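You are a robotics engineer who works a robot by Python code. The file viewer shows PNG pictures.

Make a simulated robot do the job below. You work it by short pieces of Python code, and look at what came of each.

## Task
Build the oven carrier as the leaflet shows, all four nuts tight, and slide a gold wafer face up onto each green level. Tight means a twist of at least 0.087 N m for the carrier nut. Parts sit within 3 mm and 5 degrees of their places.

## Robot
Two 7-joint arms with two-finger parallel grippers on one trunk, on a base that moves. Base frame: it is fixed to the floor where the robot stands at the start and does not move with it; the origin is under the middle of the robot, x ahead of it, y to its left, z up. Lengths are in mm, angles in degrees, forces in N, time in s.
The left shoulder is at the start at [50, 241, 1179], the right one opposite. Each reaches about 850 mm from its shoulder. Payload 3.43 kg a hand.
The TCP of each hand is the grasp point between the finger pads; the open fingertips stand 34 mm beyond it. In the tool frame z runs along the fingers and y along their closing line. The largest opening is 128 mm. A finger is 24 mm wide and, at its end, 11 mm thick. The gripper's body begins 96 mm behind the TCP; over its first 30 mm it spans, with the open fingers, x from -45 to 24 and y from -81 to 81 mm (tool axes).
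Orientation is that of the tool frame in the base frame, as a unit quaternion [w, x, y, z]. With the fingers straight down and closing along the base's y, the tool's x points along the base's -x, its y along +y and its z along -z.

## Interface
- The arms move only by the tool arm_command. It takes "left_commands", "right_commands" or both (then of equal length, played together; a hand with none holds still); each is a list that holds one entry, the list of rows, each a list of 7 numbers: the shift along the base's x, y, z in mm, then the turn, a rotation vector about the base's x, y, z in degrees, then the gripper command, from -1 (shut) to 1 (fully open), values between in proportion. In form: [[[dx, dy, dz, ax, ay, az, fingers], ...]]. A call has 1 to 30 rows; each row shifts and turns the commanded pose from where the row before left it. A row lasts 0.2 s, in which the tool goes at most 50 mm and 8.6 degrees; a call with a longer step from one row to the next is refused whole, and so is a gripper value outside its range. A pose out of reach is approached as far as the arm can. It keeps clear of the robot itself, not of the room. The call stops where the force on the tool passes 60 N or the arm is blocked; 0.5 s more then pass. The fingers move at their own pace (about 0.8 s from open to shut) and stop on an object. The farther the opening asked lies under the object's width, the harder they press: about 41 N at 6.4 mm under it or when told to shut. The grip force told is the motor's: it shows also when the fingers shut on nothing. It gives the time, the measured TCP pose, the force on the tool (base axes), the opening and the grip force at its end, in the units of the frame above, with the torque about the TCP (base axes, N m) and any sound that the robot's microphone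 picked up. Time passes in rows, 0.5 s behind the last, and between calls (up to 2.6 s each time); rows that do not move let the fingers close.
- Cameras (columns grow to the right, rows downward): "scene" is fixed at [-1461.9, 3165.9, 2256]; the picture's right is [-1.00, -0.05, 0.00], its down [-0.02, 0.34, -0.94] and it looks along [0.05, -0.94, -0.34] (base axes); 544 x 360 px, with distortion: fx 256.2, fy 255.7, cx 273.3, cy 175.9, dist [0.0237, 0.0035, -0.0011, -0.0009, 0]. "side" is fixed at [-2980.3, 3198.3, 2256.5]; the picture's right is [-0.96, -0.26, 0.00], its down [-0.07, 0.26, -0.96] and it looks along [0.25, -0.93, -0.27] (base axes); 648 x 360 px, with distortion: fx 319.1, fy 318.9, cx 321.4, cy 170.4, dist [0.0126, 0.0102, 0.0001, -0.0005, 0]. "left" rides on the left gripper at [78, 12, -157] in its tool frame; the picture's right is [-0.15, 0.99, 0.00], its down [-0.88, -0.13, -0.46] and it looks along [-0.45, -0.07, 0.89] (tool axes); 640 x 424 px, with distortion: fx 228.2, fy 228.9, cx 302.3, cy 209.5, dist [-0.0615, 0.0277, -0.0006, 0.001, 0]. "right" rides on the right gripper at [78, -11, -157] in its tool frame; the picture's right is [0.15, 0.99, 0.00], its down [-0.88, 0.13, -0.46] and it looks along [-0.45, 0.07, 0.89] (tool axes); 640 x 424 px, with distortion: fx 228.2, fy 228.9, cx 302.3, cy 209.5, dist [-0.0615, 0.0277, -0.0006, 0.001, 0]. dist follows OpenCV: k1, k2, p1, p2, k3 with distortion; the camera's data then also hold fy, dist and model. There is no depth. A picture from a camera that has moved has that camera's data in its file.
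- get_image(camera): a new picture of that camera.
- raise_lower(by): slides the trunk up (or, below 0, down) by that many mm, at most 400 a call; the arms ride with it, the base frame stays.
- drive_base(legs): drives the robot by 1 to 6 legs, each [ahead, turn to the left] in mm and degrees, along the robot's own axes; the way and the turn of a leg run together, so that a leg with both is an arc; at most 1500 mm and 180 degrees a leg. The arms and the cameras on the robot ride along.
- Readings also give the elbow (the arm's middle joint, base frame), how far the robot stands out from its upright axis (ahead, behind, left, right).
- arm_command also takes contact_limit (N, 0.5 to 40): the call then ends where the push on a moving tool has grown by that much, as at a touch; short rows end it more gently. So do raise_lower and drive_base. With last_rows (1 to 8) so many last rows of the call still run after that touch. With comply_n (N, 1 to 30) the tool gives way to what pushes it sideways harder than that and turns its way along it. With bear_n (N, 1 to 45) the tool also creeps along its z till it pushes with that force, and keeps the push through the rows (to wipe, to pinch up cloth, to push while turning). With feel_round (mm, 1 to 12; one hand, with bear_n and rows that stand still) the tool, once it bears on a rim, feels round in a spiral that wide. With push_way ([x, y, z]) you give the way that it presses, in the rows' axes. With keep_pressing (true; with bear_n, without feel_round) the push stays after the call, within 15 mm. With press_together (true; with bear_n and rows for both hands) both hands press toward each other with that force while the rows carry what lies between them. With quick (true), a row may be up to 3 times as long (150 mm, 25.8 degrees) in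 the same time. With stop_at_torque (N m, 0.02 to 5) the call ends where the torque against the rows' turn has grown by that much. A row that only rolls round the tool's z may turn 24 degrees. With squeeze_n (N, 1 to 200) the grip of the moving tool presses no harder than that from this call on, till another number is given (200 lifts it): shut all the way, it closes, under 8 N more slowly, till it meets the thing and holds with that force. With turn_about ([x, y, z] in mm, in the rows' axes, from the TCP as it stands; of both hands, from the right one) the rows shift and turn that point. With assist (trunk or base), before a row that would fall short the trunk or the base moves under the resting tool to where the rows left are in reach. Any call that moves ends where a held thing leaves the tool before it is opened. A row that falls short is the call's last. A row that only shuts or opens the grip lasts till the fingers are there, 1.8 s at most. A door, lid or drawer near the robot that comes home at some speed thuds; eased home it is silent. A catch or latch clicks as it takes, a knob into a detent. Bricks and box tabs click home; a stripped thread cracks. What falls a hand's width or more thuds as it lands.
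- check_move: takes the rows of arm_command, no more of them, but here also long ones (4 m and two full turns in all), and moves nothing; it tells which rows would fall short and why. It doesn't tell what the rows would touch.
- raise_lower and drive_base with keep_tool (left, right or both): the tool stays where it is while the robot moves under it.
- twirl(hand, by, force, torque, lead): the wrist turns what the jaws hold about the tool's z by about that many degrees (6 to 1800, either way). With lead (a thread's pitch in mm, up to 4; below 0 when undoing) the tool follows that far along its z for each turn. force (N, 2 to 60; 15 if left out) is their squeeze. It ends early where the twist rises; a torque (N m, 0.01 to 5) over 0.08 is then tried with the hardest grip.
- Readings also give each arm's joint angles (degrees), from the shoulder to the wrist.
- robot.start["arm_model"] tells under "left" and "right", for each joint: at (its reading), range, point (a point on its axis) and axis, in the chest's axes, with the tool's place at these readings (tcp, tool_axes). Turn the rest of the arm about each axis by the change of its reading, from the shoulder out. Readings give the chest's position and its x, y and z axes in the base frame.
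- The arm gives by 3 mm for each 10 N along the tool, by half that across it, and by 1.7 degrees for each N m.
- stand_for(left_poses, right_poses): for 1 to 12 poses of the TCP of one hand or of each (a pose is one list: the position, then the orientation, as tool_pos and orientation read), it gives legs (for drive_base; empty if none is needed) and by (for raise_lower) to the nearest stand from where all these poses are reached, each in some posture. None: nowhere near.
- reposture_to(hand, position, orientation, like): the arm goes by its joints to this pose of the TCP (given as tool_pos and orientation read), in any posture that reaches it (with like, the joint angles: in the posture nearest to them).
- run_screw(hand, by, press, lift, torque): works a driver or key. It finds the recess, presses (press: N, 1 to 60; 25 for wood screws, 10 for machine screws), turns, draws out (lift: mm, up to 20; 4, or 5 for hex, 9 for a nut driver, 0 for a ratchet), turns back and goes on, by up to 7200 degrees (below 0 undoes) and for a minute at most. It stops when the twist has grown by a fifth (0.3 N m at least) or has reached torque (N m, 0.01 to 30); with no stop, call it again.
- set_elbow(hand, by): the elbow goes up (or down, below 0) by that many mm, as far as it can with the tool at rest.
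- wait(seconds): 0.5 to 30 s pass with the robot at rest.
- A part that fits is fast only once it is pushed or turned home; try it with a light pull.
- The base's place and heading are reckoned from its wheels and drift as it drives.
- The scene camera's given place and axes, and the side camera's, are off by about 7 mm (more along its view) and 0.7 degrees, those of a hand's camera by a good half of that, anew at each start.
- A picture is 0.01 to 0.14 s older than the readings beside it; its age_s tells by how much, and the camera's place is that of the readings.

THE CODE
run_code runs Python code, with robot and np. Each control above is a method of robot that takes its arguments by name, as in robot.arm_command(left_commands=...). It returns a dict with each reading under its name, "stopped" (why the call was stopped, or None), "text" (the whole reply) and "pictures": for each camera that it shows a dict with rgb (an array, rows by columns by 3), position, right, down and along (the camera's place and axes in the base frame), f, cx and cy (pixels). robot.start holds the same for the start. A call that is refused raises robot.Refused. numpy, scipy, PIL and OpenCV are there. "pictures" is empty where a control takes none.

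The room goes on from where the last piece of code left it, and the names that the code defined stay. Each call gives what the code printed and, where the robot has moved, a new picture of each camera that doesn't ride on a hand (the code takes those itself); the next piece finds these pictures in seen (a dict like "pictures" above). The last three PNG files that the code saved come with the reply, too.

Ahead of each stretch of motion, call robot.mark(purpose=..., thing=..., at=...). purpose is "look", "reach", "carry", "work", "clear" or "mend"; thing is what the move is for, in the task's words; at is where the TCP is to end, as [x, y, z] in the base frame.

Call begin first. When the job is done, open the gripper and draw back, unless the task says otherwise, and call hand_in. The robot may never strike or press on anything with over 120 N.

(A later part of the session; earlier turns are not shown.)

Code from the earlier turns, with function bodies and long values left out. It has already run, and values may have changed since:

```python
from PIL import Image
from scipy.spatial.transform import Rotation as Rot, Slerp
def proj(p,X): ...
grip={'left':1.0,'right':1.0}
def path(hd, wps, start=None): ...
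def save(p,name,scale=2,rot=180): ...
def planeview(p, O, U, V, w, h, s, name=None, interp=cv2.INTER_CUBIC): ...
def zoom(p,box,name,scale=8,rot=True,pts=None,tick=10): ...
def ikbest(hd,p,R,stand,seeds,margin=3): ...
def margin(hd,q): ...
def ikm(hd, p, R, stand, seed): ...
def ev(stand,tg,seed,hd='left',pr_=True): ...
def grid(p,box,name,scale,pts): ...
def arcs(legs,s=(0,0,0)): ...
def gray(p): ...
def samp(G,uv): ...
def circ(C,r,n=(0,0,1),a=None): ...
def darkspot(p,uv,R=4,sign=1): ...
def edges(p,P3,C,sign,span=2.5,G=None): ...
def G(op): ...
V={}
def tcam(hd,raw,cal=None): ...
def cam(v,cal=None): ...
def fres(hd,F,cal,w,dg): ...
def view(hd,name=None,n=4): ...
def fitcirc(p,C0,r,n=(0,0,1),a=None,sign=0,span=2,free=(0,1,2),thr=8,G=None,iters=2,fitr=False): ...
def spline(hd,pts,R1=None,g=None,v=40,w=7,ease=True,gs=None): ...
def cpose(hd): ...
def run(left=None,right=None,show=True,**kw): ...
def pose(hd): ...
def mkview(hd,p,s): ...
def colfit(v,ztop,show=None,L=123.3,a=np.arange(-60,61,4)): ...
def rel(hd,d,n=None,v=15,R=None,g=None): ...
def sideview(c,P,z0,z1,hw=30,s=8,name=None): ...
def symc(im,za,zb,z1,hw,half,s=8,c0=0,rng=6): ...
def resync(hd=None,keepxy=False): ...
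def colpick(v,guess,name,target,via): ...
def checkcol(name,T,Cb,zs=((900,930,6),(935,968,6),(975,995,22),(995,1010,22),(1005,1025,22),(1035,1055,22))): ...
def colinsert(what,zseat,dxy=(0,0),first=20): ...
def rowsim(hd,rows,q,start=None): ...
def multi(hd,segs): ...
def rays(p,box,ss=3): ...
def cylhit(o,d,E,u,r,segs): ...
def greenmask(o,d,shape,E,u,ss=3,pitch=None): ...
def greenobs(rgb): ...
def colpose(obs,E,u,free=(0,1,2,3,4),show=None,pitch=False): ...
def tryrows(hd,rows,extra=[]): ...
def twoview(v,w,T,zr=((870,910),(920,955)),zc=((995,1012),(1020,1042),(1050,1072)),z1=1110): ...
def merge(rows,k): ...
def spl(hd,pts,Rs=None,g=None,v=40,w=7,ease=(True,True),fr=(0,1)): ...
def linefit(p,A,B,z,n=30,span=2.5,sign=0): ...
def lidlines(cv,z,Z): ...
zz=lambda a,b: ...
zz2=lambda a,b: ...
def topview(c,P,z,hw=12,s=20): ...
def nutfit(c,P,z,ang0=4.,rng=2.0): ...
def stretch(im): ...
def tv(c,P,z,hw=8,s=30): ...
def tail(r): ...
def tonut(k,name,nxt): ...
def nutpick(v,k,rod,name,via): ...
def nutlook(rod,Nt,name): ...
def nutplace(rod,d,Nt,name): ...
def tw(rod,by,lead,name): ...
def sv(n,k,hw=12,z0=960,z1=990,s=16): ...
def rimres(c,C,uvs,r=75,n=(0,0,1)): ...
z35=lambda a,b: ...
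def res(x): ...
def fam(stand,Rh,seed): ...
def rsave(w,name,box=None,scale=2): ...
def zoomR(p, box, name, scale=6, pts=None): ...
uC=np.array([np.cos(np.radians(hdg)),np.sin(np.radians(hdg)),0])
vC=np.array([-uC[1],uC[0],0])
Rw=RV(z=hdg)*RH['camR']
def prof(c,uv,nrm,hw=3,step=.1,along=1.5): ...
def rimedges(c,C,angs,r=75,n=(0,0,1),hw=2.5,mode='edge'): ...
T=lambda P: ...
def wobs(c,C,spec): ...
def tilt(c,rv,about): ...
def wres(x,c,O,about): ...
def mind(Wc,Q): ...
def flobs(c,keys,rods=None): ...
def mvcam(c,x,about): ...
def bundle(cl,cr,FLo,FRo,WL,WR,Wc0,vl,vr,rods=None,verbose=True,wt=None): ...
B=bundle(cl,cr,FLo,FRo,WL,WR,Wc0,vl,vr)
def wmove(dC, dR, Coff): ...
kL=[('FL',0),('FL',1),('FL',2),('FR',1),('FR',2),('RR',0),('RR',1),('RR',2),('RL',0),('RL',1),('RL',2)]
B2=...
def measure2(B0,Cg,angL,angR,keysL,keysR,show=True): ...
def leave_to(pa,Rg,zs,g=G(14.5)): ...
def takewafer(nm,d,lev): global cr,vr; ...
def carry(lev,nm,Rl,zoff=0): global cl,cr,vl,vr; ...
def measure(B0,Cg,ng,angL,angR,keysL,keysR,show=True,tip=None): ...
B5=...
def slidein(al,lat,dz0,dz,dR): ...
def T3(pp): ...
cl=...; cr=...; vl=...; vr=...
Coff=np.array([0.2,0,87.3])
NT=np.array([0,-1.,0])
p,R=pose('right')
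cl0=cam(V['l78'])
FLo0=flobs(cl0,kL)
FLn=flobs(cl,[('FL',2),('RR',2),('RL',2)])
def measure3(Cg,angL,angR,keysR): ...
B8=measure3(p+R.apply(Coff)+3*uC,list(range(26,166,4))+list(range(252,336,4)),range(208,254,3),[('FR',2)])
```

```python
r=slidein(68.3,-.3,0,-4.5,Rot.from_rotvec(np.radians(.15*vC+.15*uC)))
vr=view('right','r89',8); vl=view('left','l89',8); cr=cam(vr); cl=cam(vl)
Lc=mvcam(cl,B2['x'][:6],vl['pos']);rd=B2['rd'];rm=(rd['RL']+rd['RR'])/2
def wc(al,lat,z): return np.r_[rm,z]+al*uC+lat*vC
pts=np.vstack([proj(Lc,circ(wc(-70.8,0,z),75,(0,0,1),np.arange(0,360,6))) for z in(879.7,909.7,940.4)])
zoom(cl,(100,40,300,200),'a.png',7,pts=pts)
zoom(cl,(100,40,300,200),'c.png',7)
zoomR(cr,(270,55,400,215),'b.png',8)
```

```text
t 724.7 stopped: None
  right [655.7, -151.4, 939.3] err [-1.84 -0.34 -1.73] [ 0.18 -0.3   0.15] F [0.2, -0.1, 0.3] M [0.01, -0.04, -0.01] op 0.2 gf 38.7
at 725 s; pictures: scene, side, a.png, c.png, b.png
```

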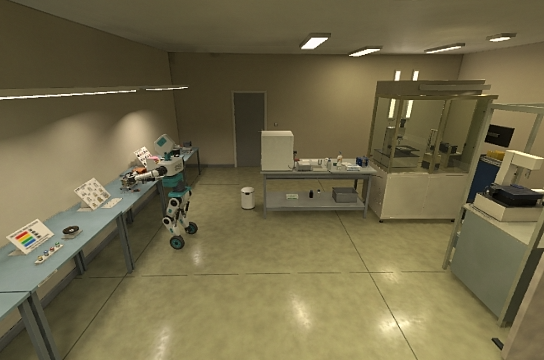

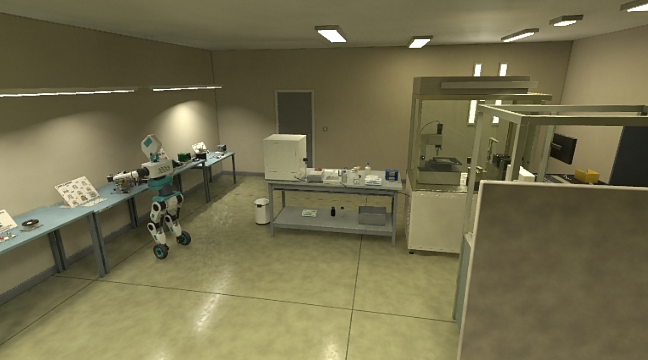

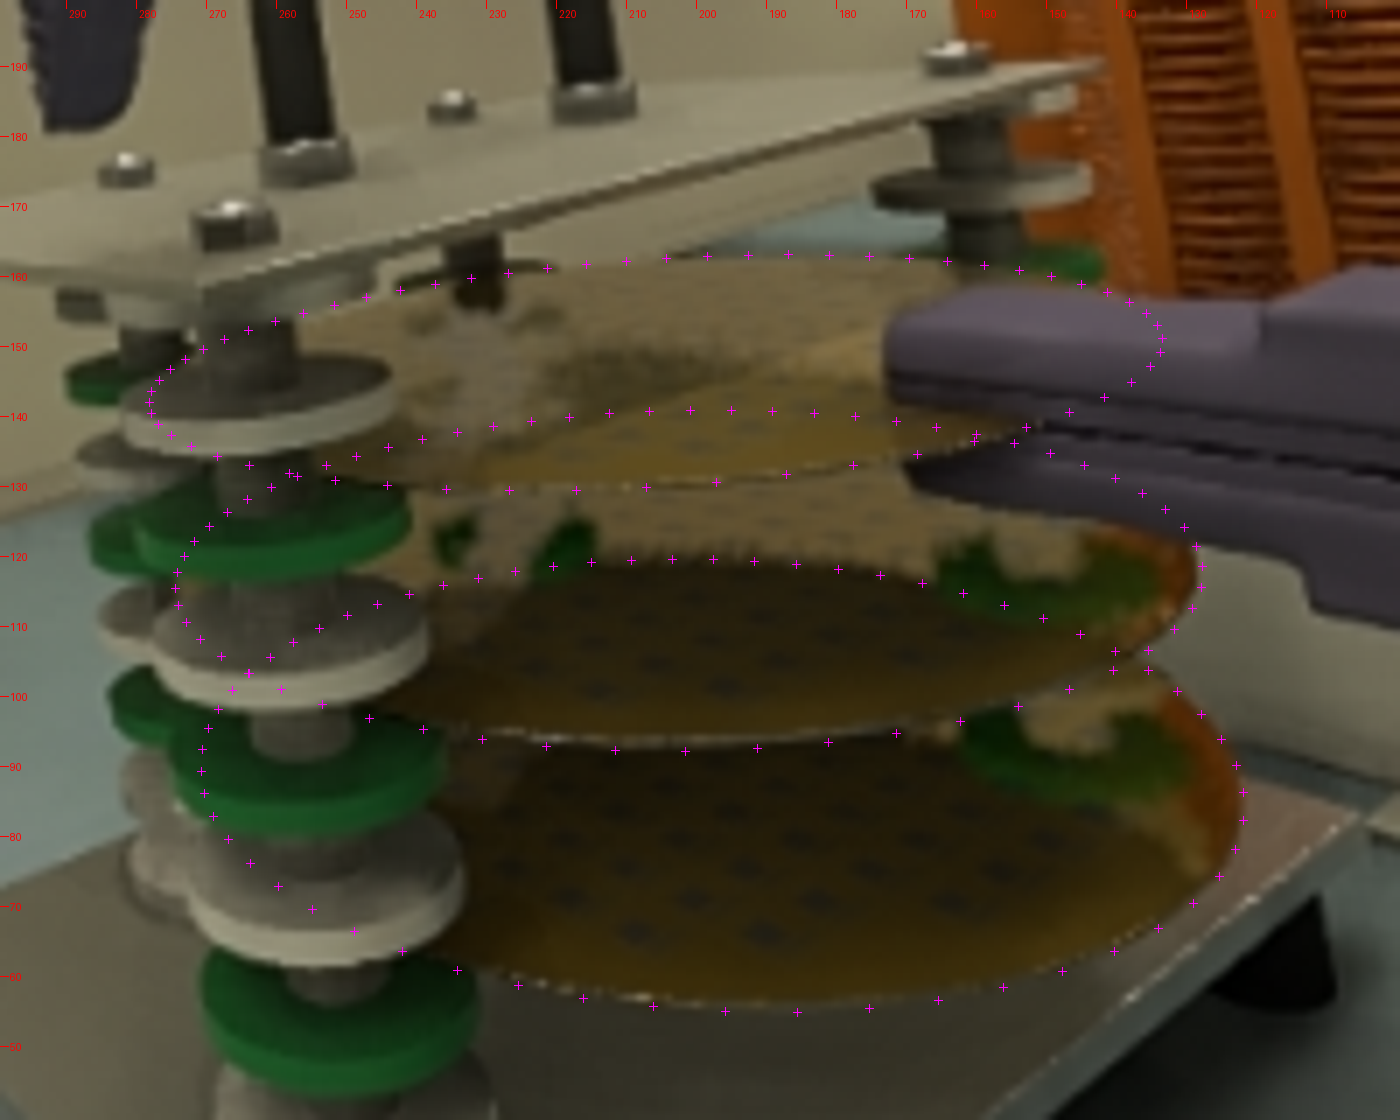

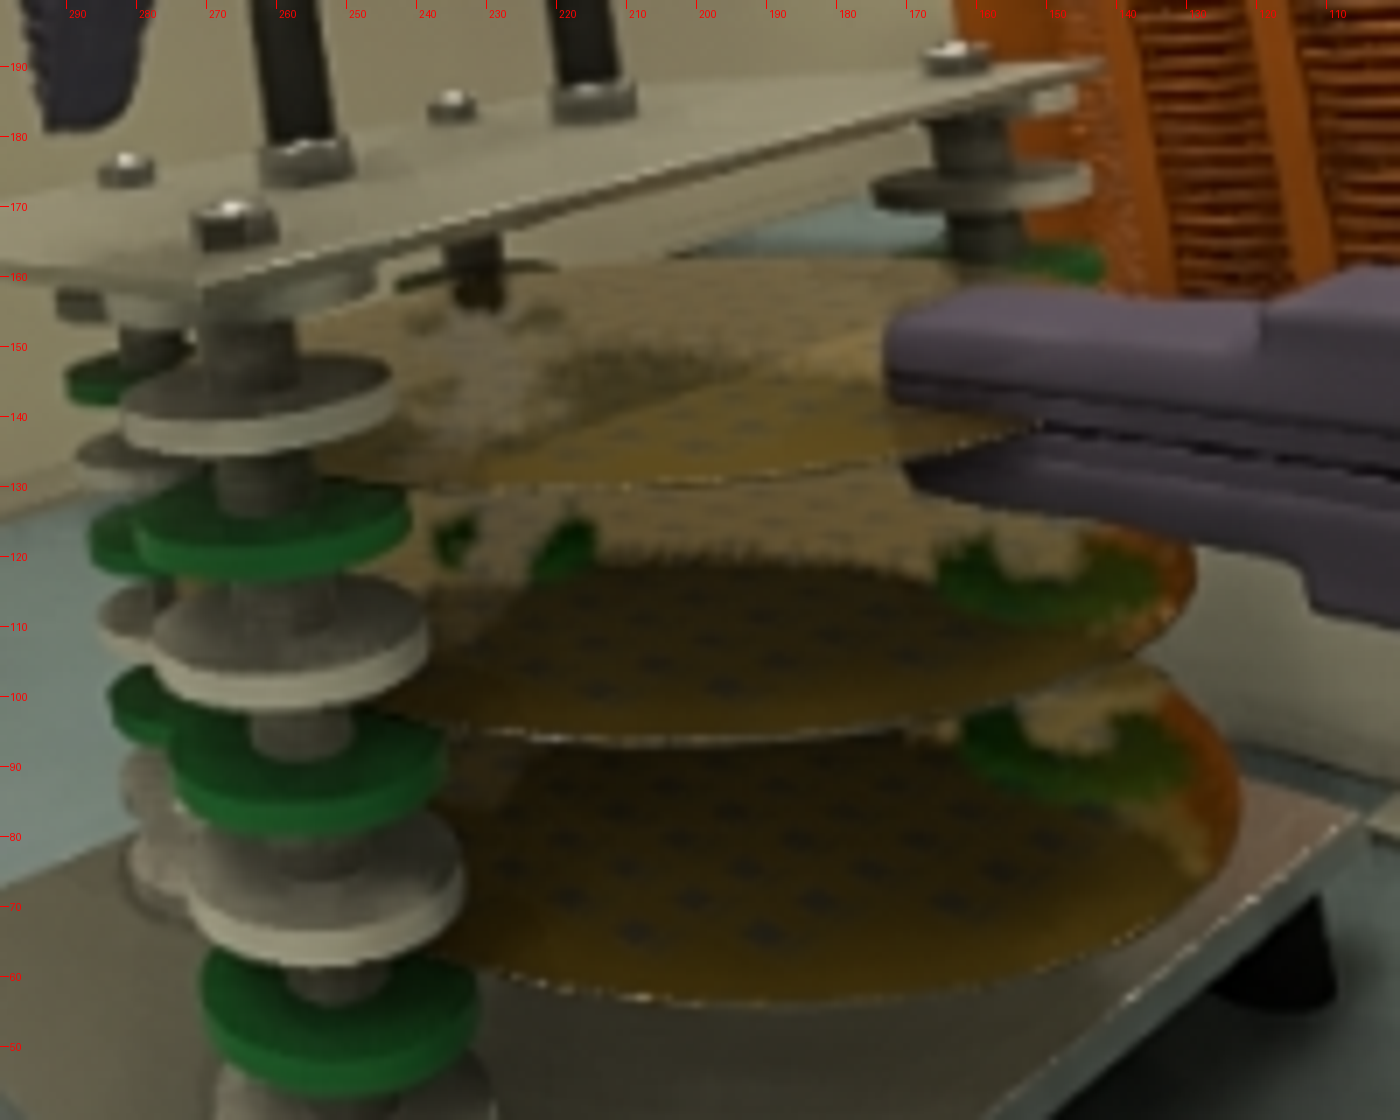

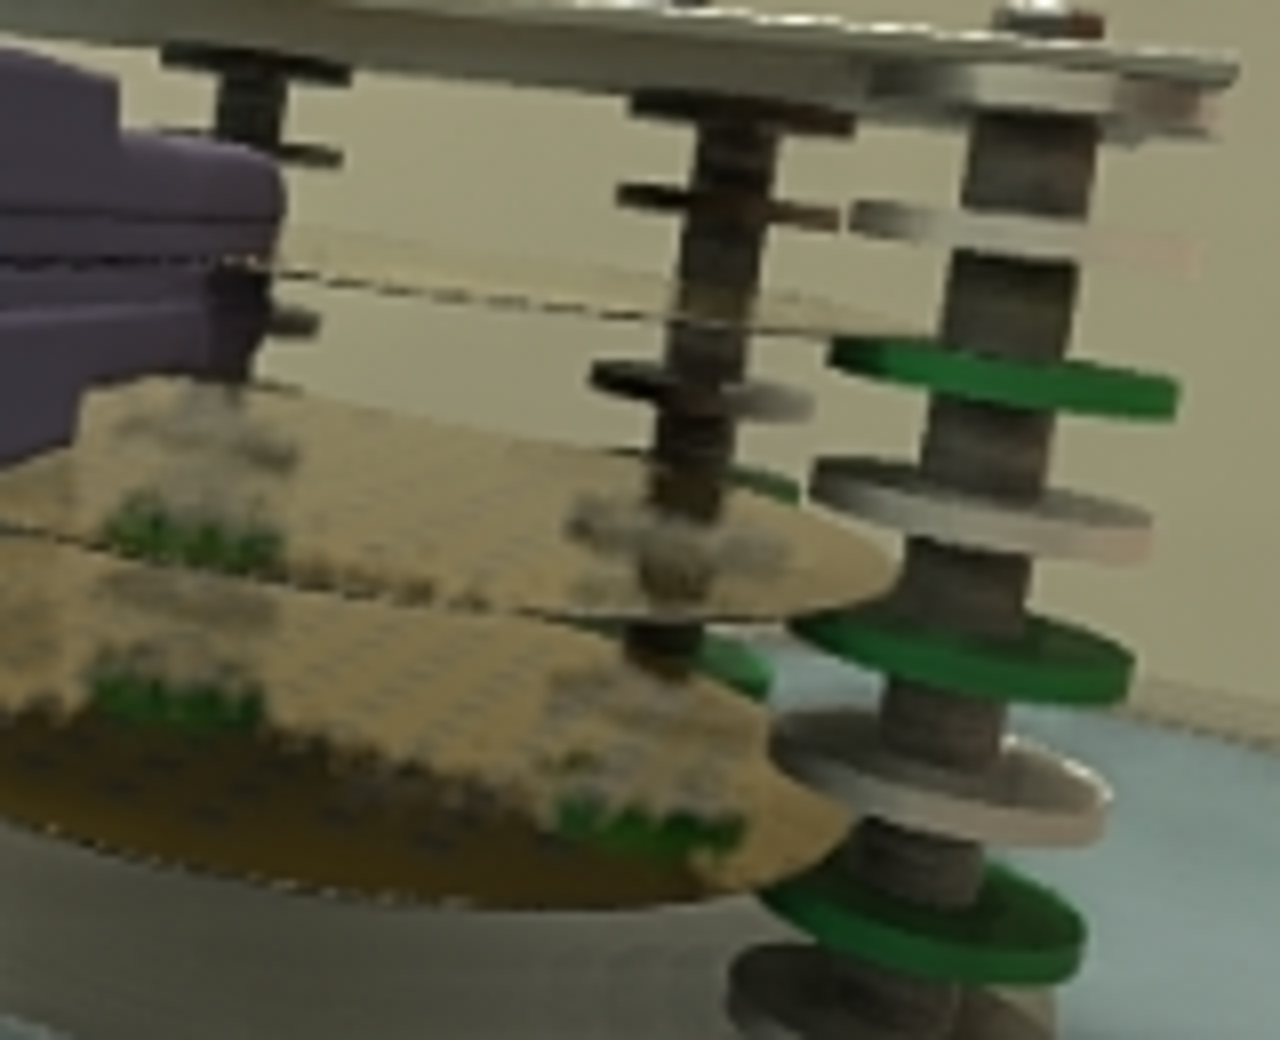

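```python
robot.mark(purpose='clear',thing='gold wafer on the top green level',at=list(map(float,pose('right')[0]-150*uC)))
r=run(right=[[0,0,0,0,0,0,G(14.5)]])
vr=view('right','r90',8); vl=view('left','l90',8); cr=cam(vr); cl=cam(vl)
pts=np.vstack([proj(Lc,circ(wc(-70.8,0,z),75,(0,0,1),np.arange(0,360,6))) for z in(939.7,)])
zoom(cl,(100,90,300,200),'a.png',7,pts=pts)
zoomR(cr,(270,55,400,215),'b.png',8)
p,R=pose('right')
rr=path('right',[dict(p=p-10*uC,n=1),dict(p=p-34*uC,n=1),dict(p=p-68*uC+[0,-2,2],n=1),dict(p=p-105*uC+[0,-12,12],n=1,g=G(60)),dict(p=p-135*uC+[0,-28,28],n=1,g=G(100)),dict(p=p-152*uC+[0,-40,40],n=1,g=1),dict(p=p-158*uC+[0,-45,45],n=1,g=1)])
print(tryrows('right',rr))
pl,Rl_=pose('left');print(pl,Rl_.apply([0,0,1]))
for d in([-120,60,45],[-100,80,50],[-60,90,60]):
    rl=rel('left',d,n=7,g=1);print(d,tryrows('left',rl))
```

```text
t 725.5 stopped: None
  right [655.7, -151.5, 939.2] err [-1.84 -0.44 -1.83] [-0.01 -0.02  0.21] F [-0.22, 0.33, 0.44] M [0.01, 0.01, 0.02] op 13.9 gf 0.0
every row is in reach
[ 704.95  -23.86 1013.88] [ 0.87 -0.32 -0.37]
[-120, 60, 45] every row is in reach
[-100, 80, 50] every row is in reach
[-60, 90, 60] every row is in reach
at 726 s; pictures: scene, side, a.png, b.png
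```

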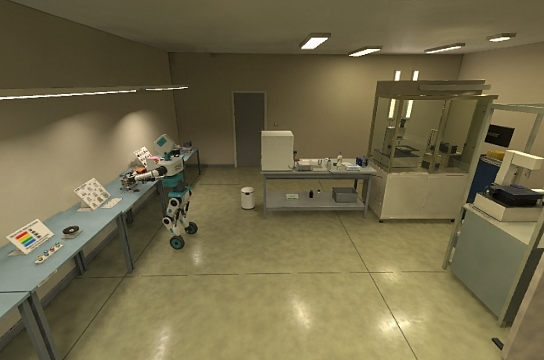

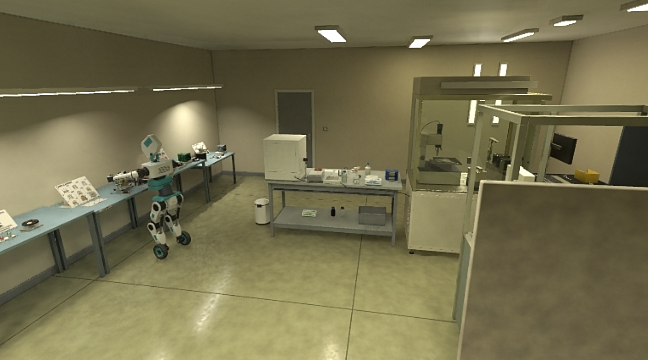

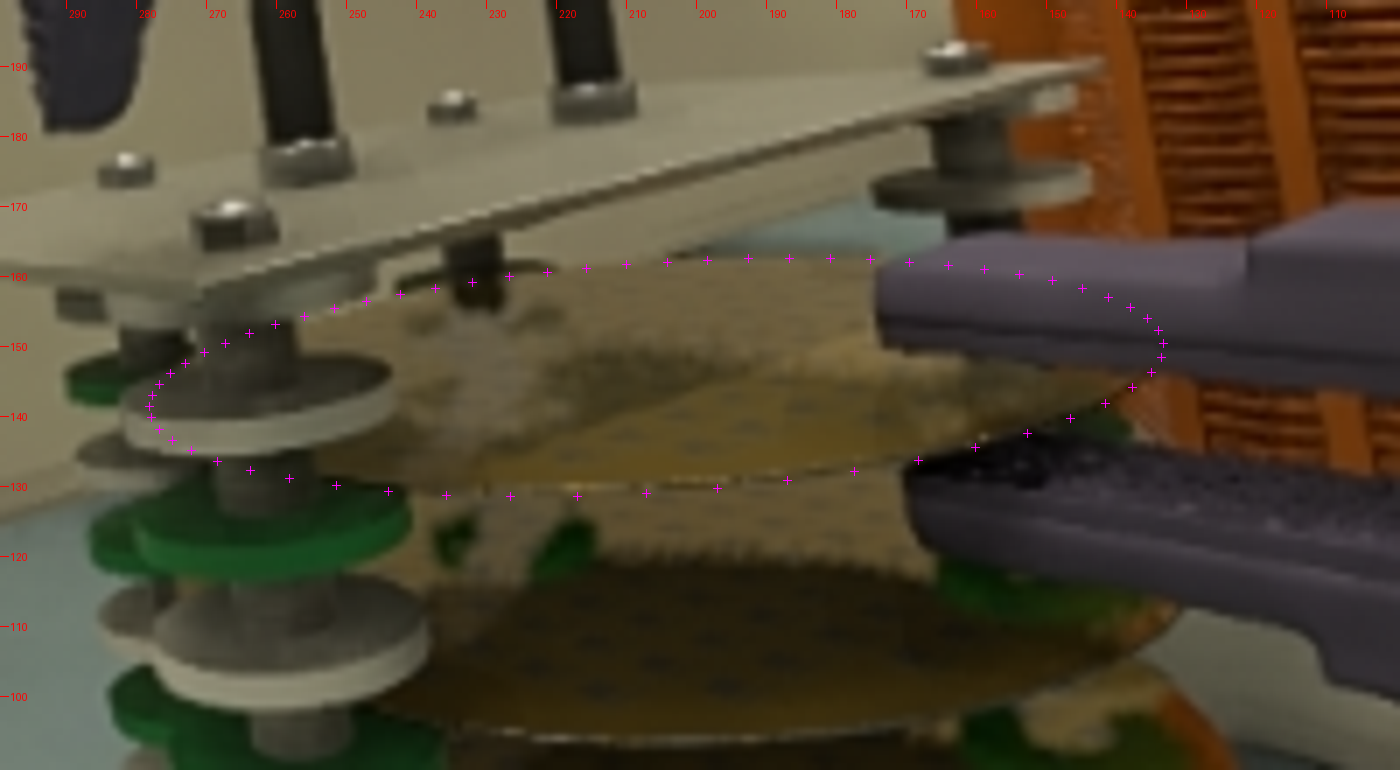

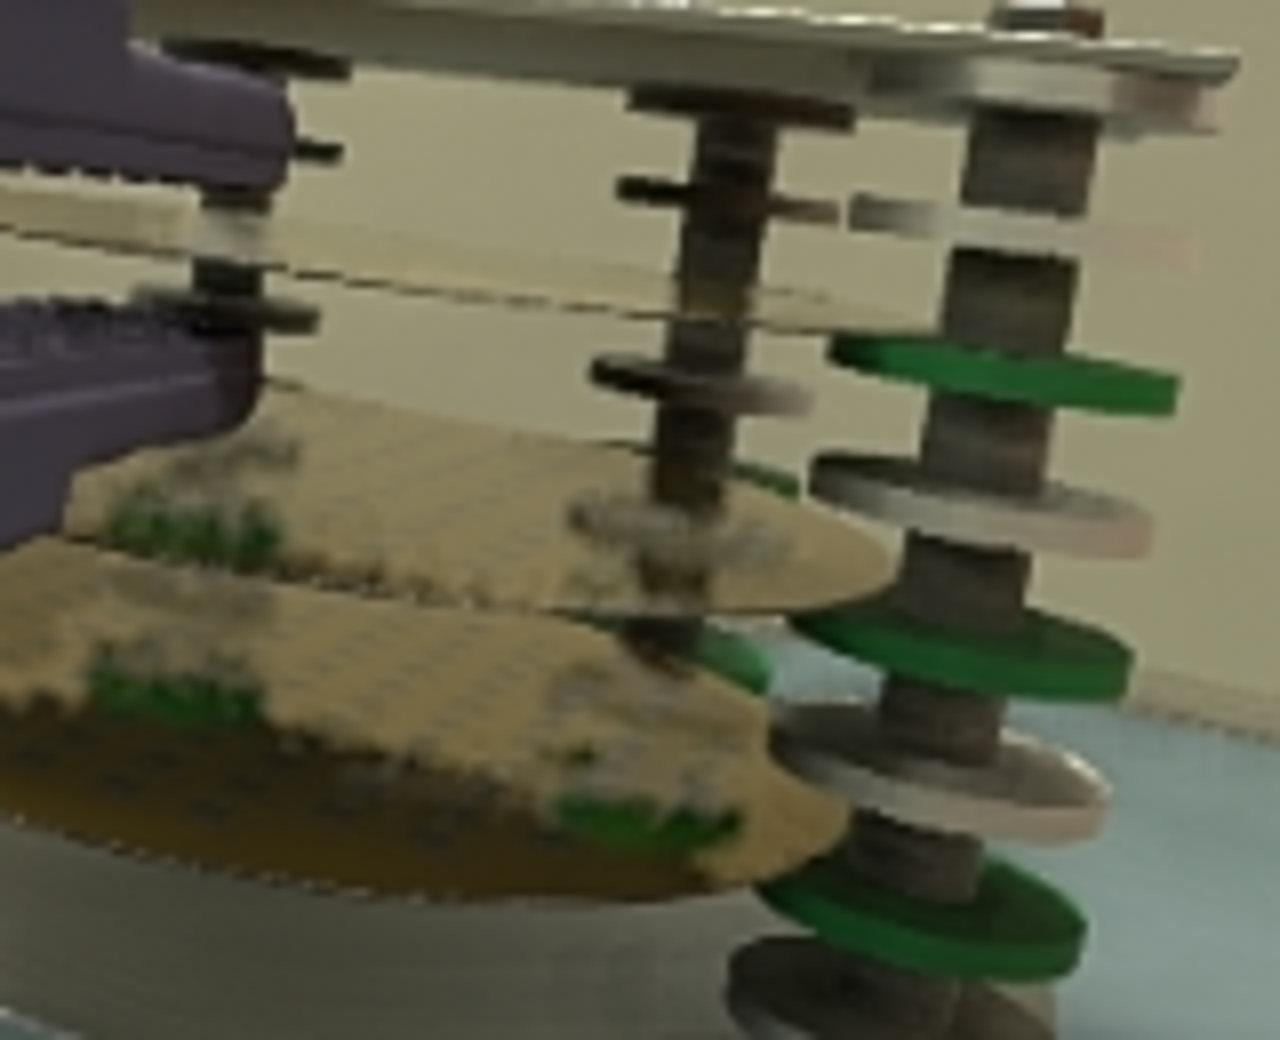

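```python
D=np.array([-120,60,45.]);wts=np.array([.07,.15,.21,.23,.19,.11,.04])
rl=[list(map(float,D*w))+[0,0,0,float(g)] for w,g in zip(wts,[grip['left']]*3+[G(60),G(100),1,1])]
robot.mark(purpose='clear',thing='finished oven carrier',at=list(map(float,p-158*uC+[0,-45,45])))
c=robot.check_move(left_commands=[rl],right_commands=[rr]);print(c['text'])
if c['text'].startswith('every'):
    r=run(left=rl,right=rr)
    vr=view('right','r91',8); vl=view('left','l91',8); cr=cam(vr); cl=cam(vl)
    rsave(vr,'a.png'); save(vl['raw'],'b.png')
    uv=proj(cl,np.vstack([circ(wc(-70.8,0,z),115) for z in(830,1020)]));bx=(max(0,uv[:,0].min()),max(0,uv[:,1].min()),uv[:,0].max(),uv[:,1].max())
    zoom(cl,bx,'c.png',7)
```

```text
every row is in reach
t 727.5 stopped: None
  left [583.1, 37.4, 1060.1] err [-1.85  1.26  1.22] [ 0.14  0.34 -0.1 ] F [-0.1, -0.1, 0.4] M [0.01, 0.0, -0.01] op 127.9 gf 0.1
  right [497.4, -206.5, 984.6] err [-2.56  0.99 -1.43] [-0.06 -0.08  0.15] F [0.6, -0.4, 0.1] M [0.02, -0.01, -0.02] op 127.9 gf 0.2
at 728 s; pictures: scene, side, a.png, b.png, c.png
```

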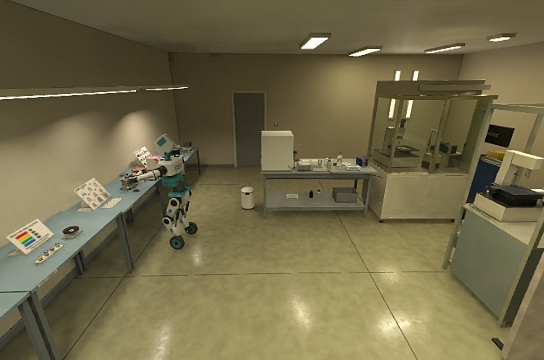

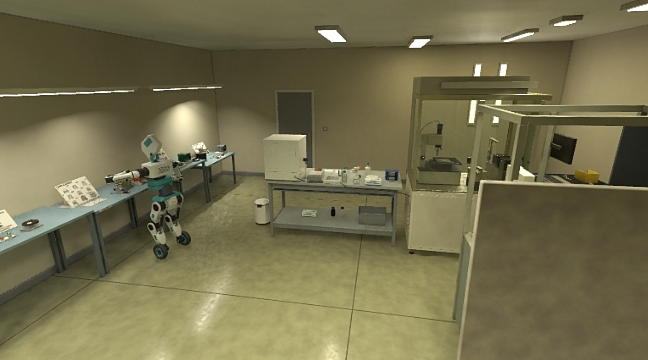

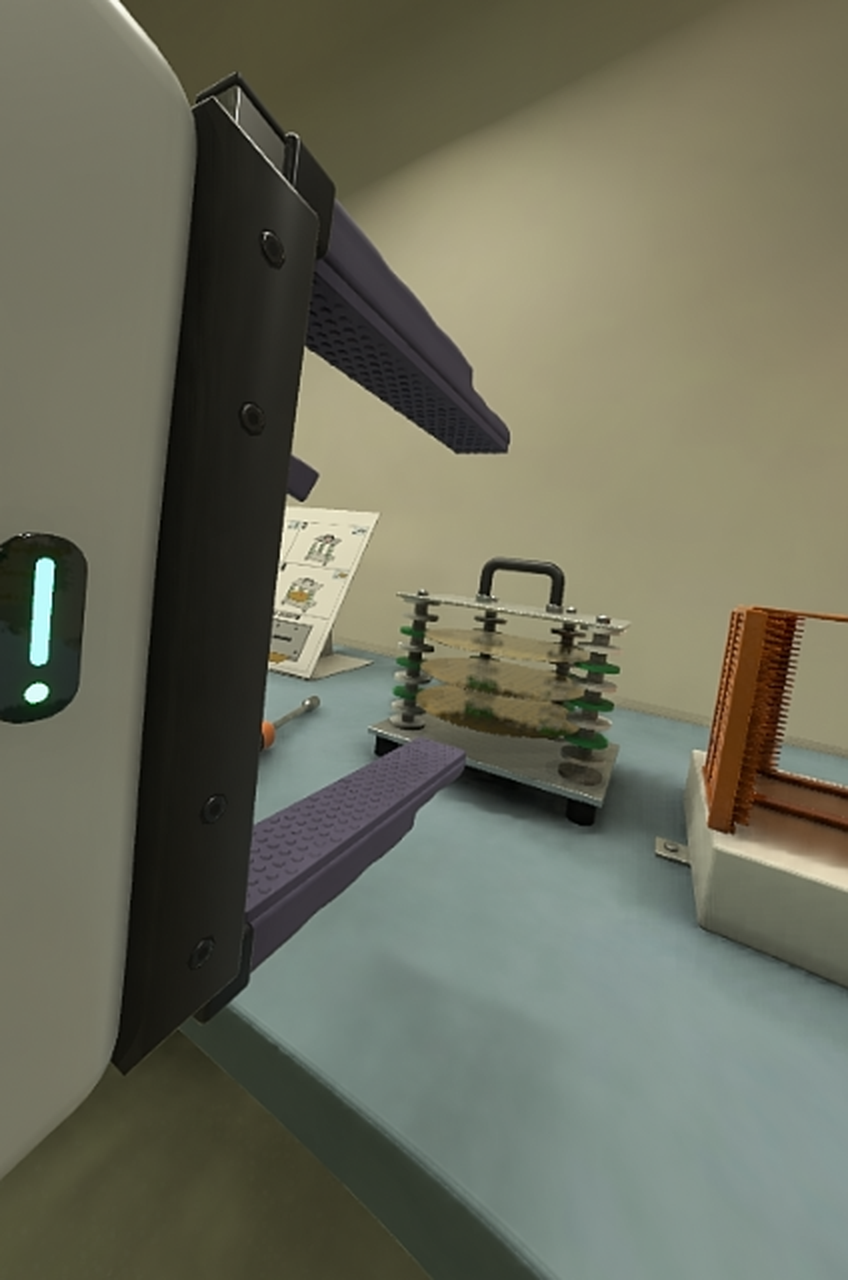

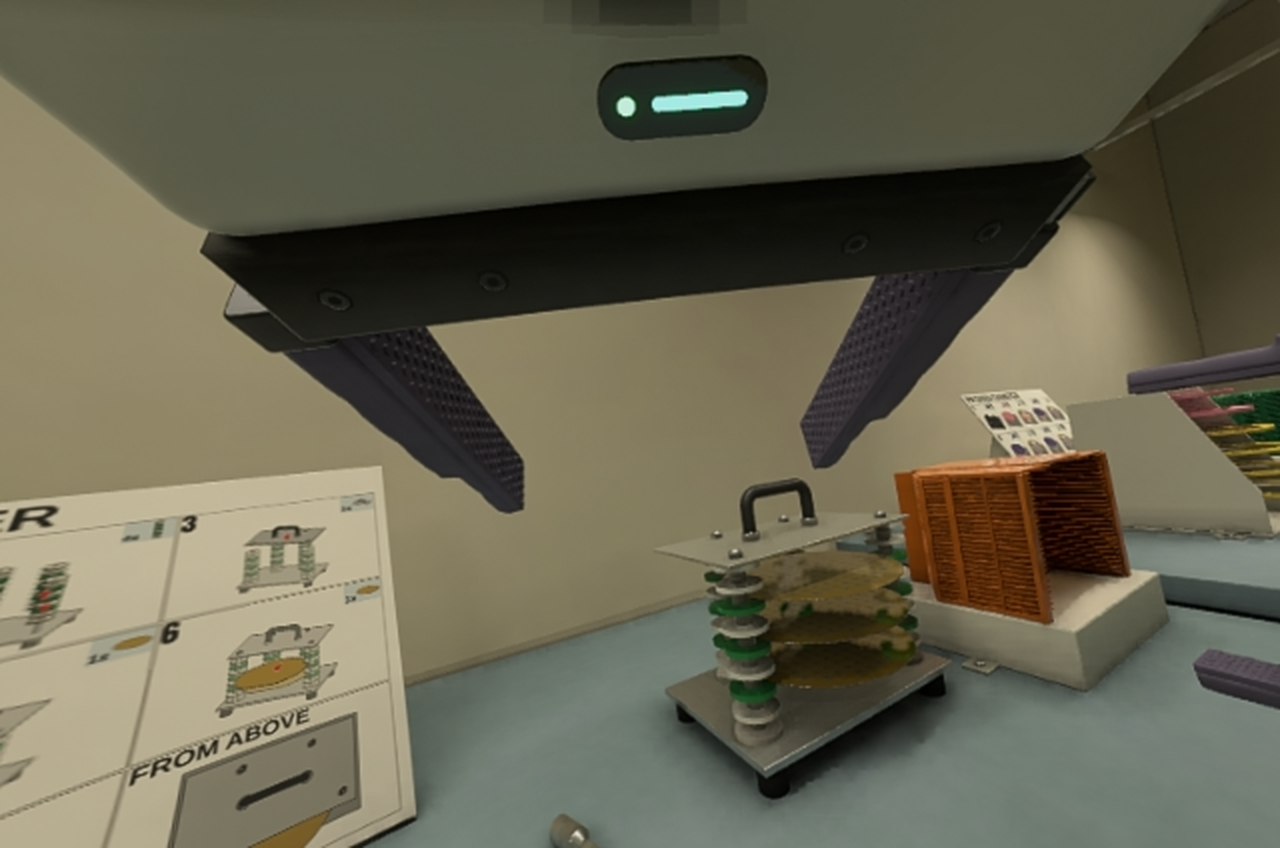

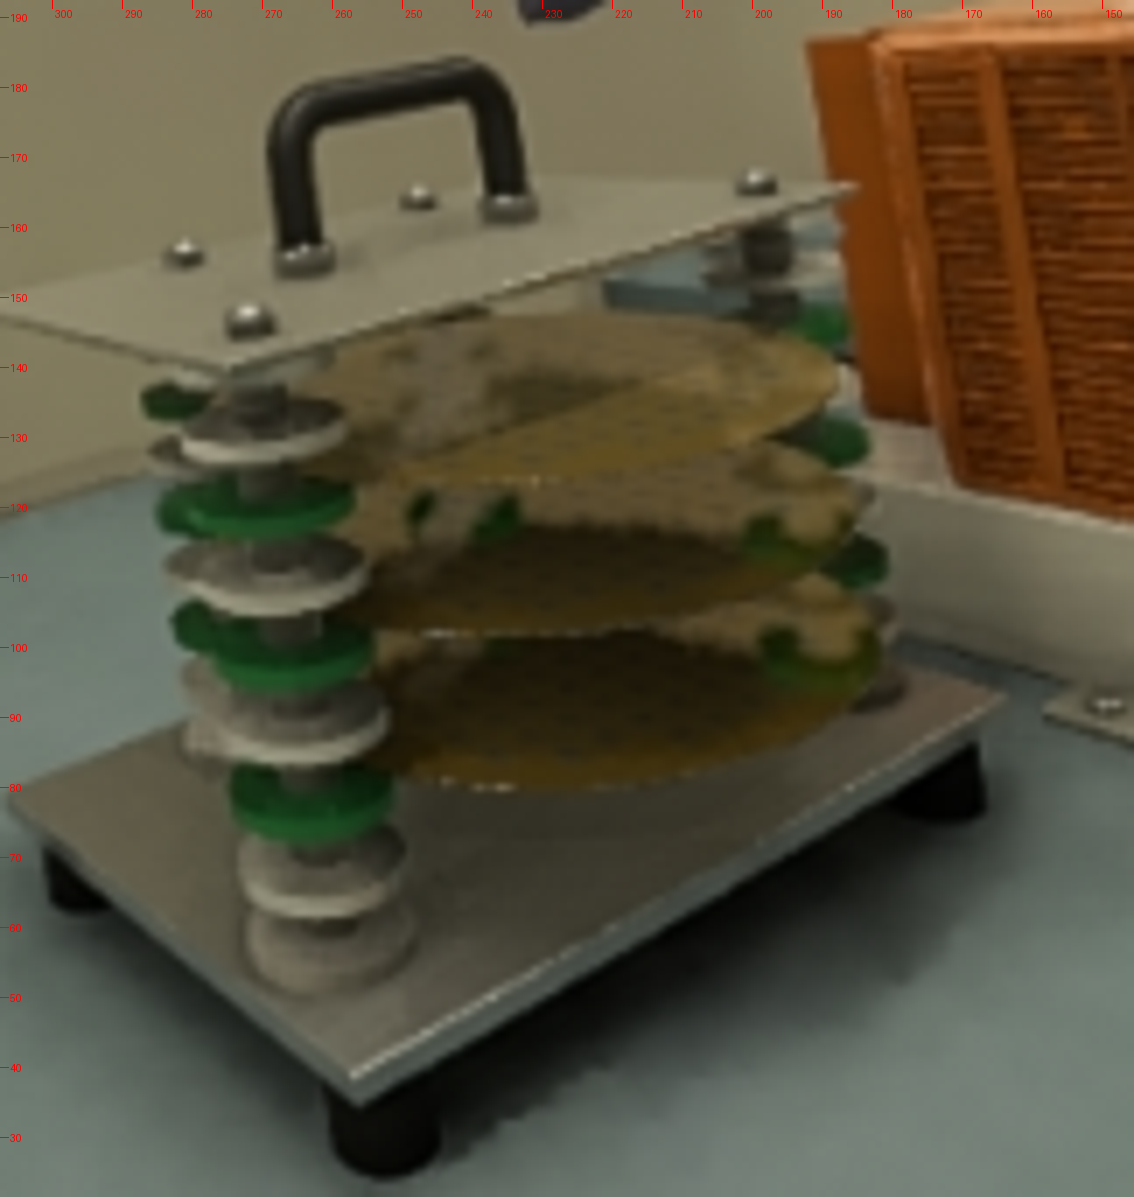

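```python
FRo=flobs(cr,[('FR',0),('FR',1),('FR',2),('FL',0),('FL',1),('FL',2)]);FLo=flobs(cl,[('FL',0),('FL',1),('FL',2),('RL',2)])
Bf=bundle(cl,cr,FLo,FRo,[],[],wc(-70.8,0,909.4),vl,vr,verbose=False);print(Bf['x'][:12])
P=np.vstack([circ(wc(-70.8,0,z),75,(0,0,1),np.arange(100,270,8)) for z in(879.4,909.4,939.4)])
uv=proj(Bf['R'],P);bx=(int(uv[:,0].min())-30,int(uv[:,1].min())-25,int(uv[:,0].max())+40,int(uv[:,1].max())+25)
zoomR(Bf['R'],bx,'a.png',9,uv)
ims=[]
for Bx in(B,B5,B8):
    n=Bx['n'];a=uC-n*(uC@n);a/=np.linalg.norm(a);b=np.cross(n,a)
    im=planeview(Bx['L'],Bx['C']+.35*n+82*a+82*b,-b,-a,164,164,3).copy()
    for k in(-40,0,40): im[:,int((82+k)*3)]=(0,255,255)
    ims.append(im)
Image.fromarray(np.hstack(ims)).save('b.png')
```

```text
[ 1.12 -0.89  0.07  0.03 -0.16 -0.11  5.96 -0.23  0.07 -0.21  0.12 -0.25]
at 728 s; pictures: a.png, b.png
```

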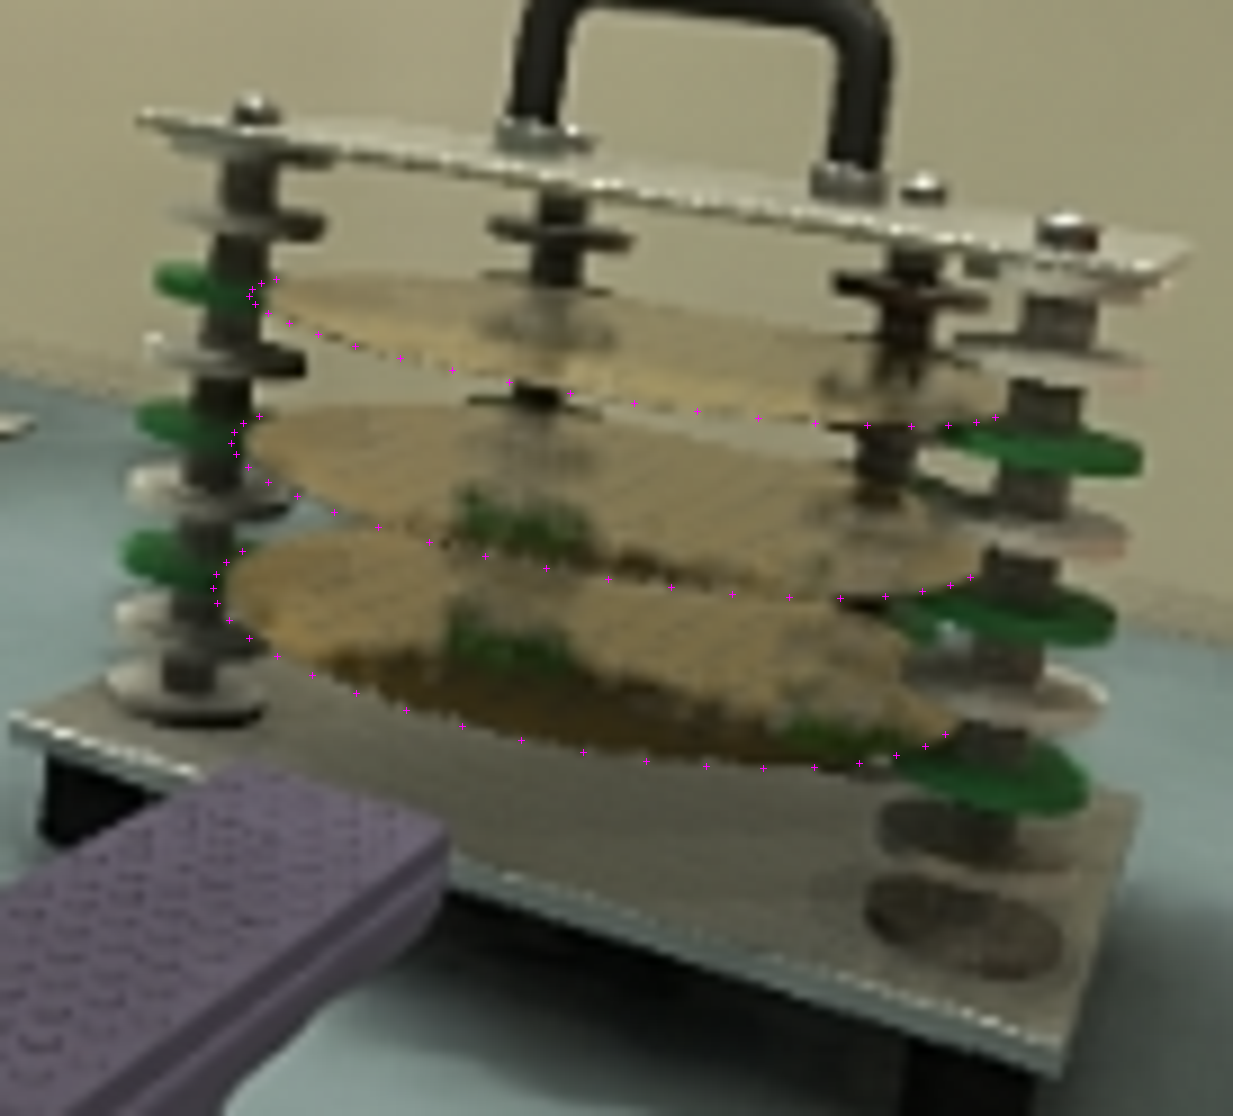

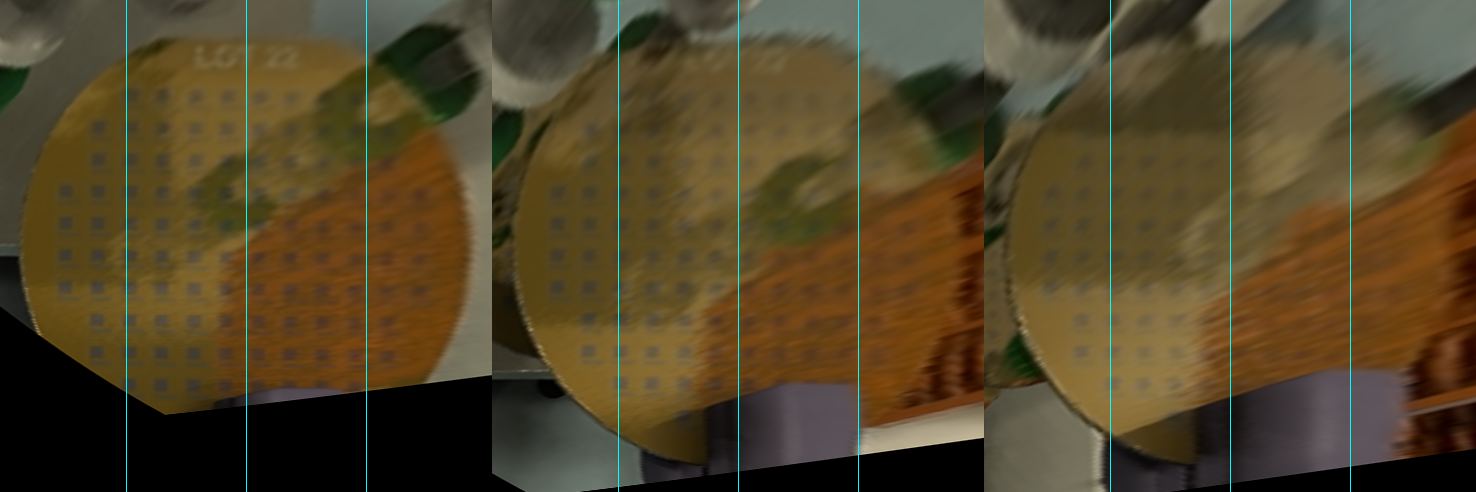

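Request:
hand_in()

```text
Handed in.
```

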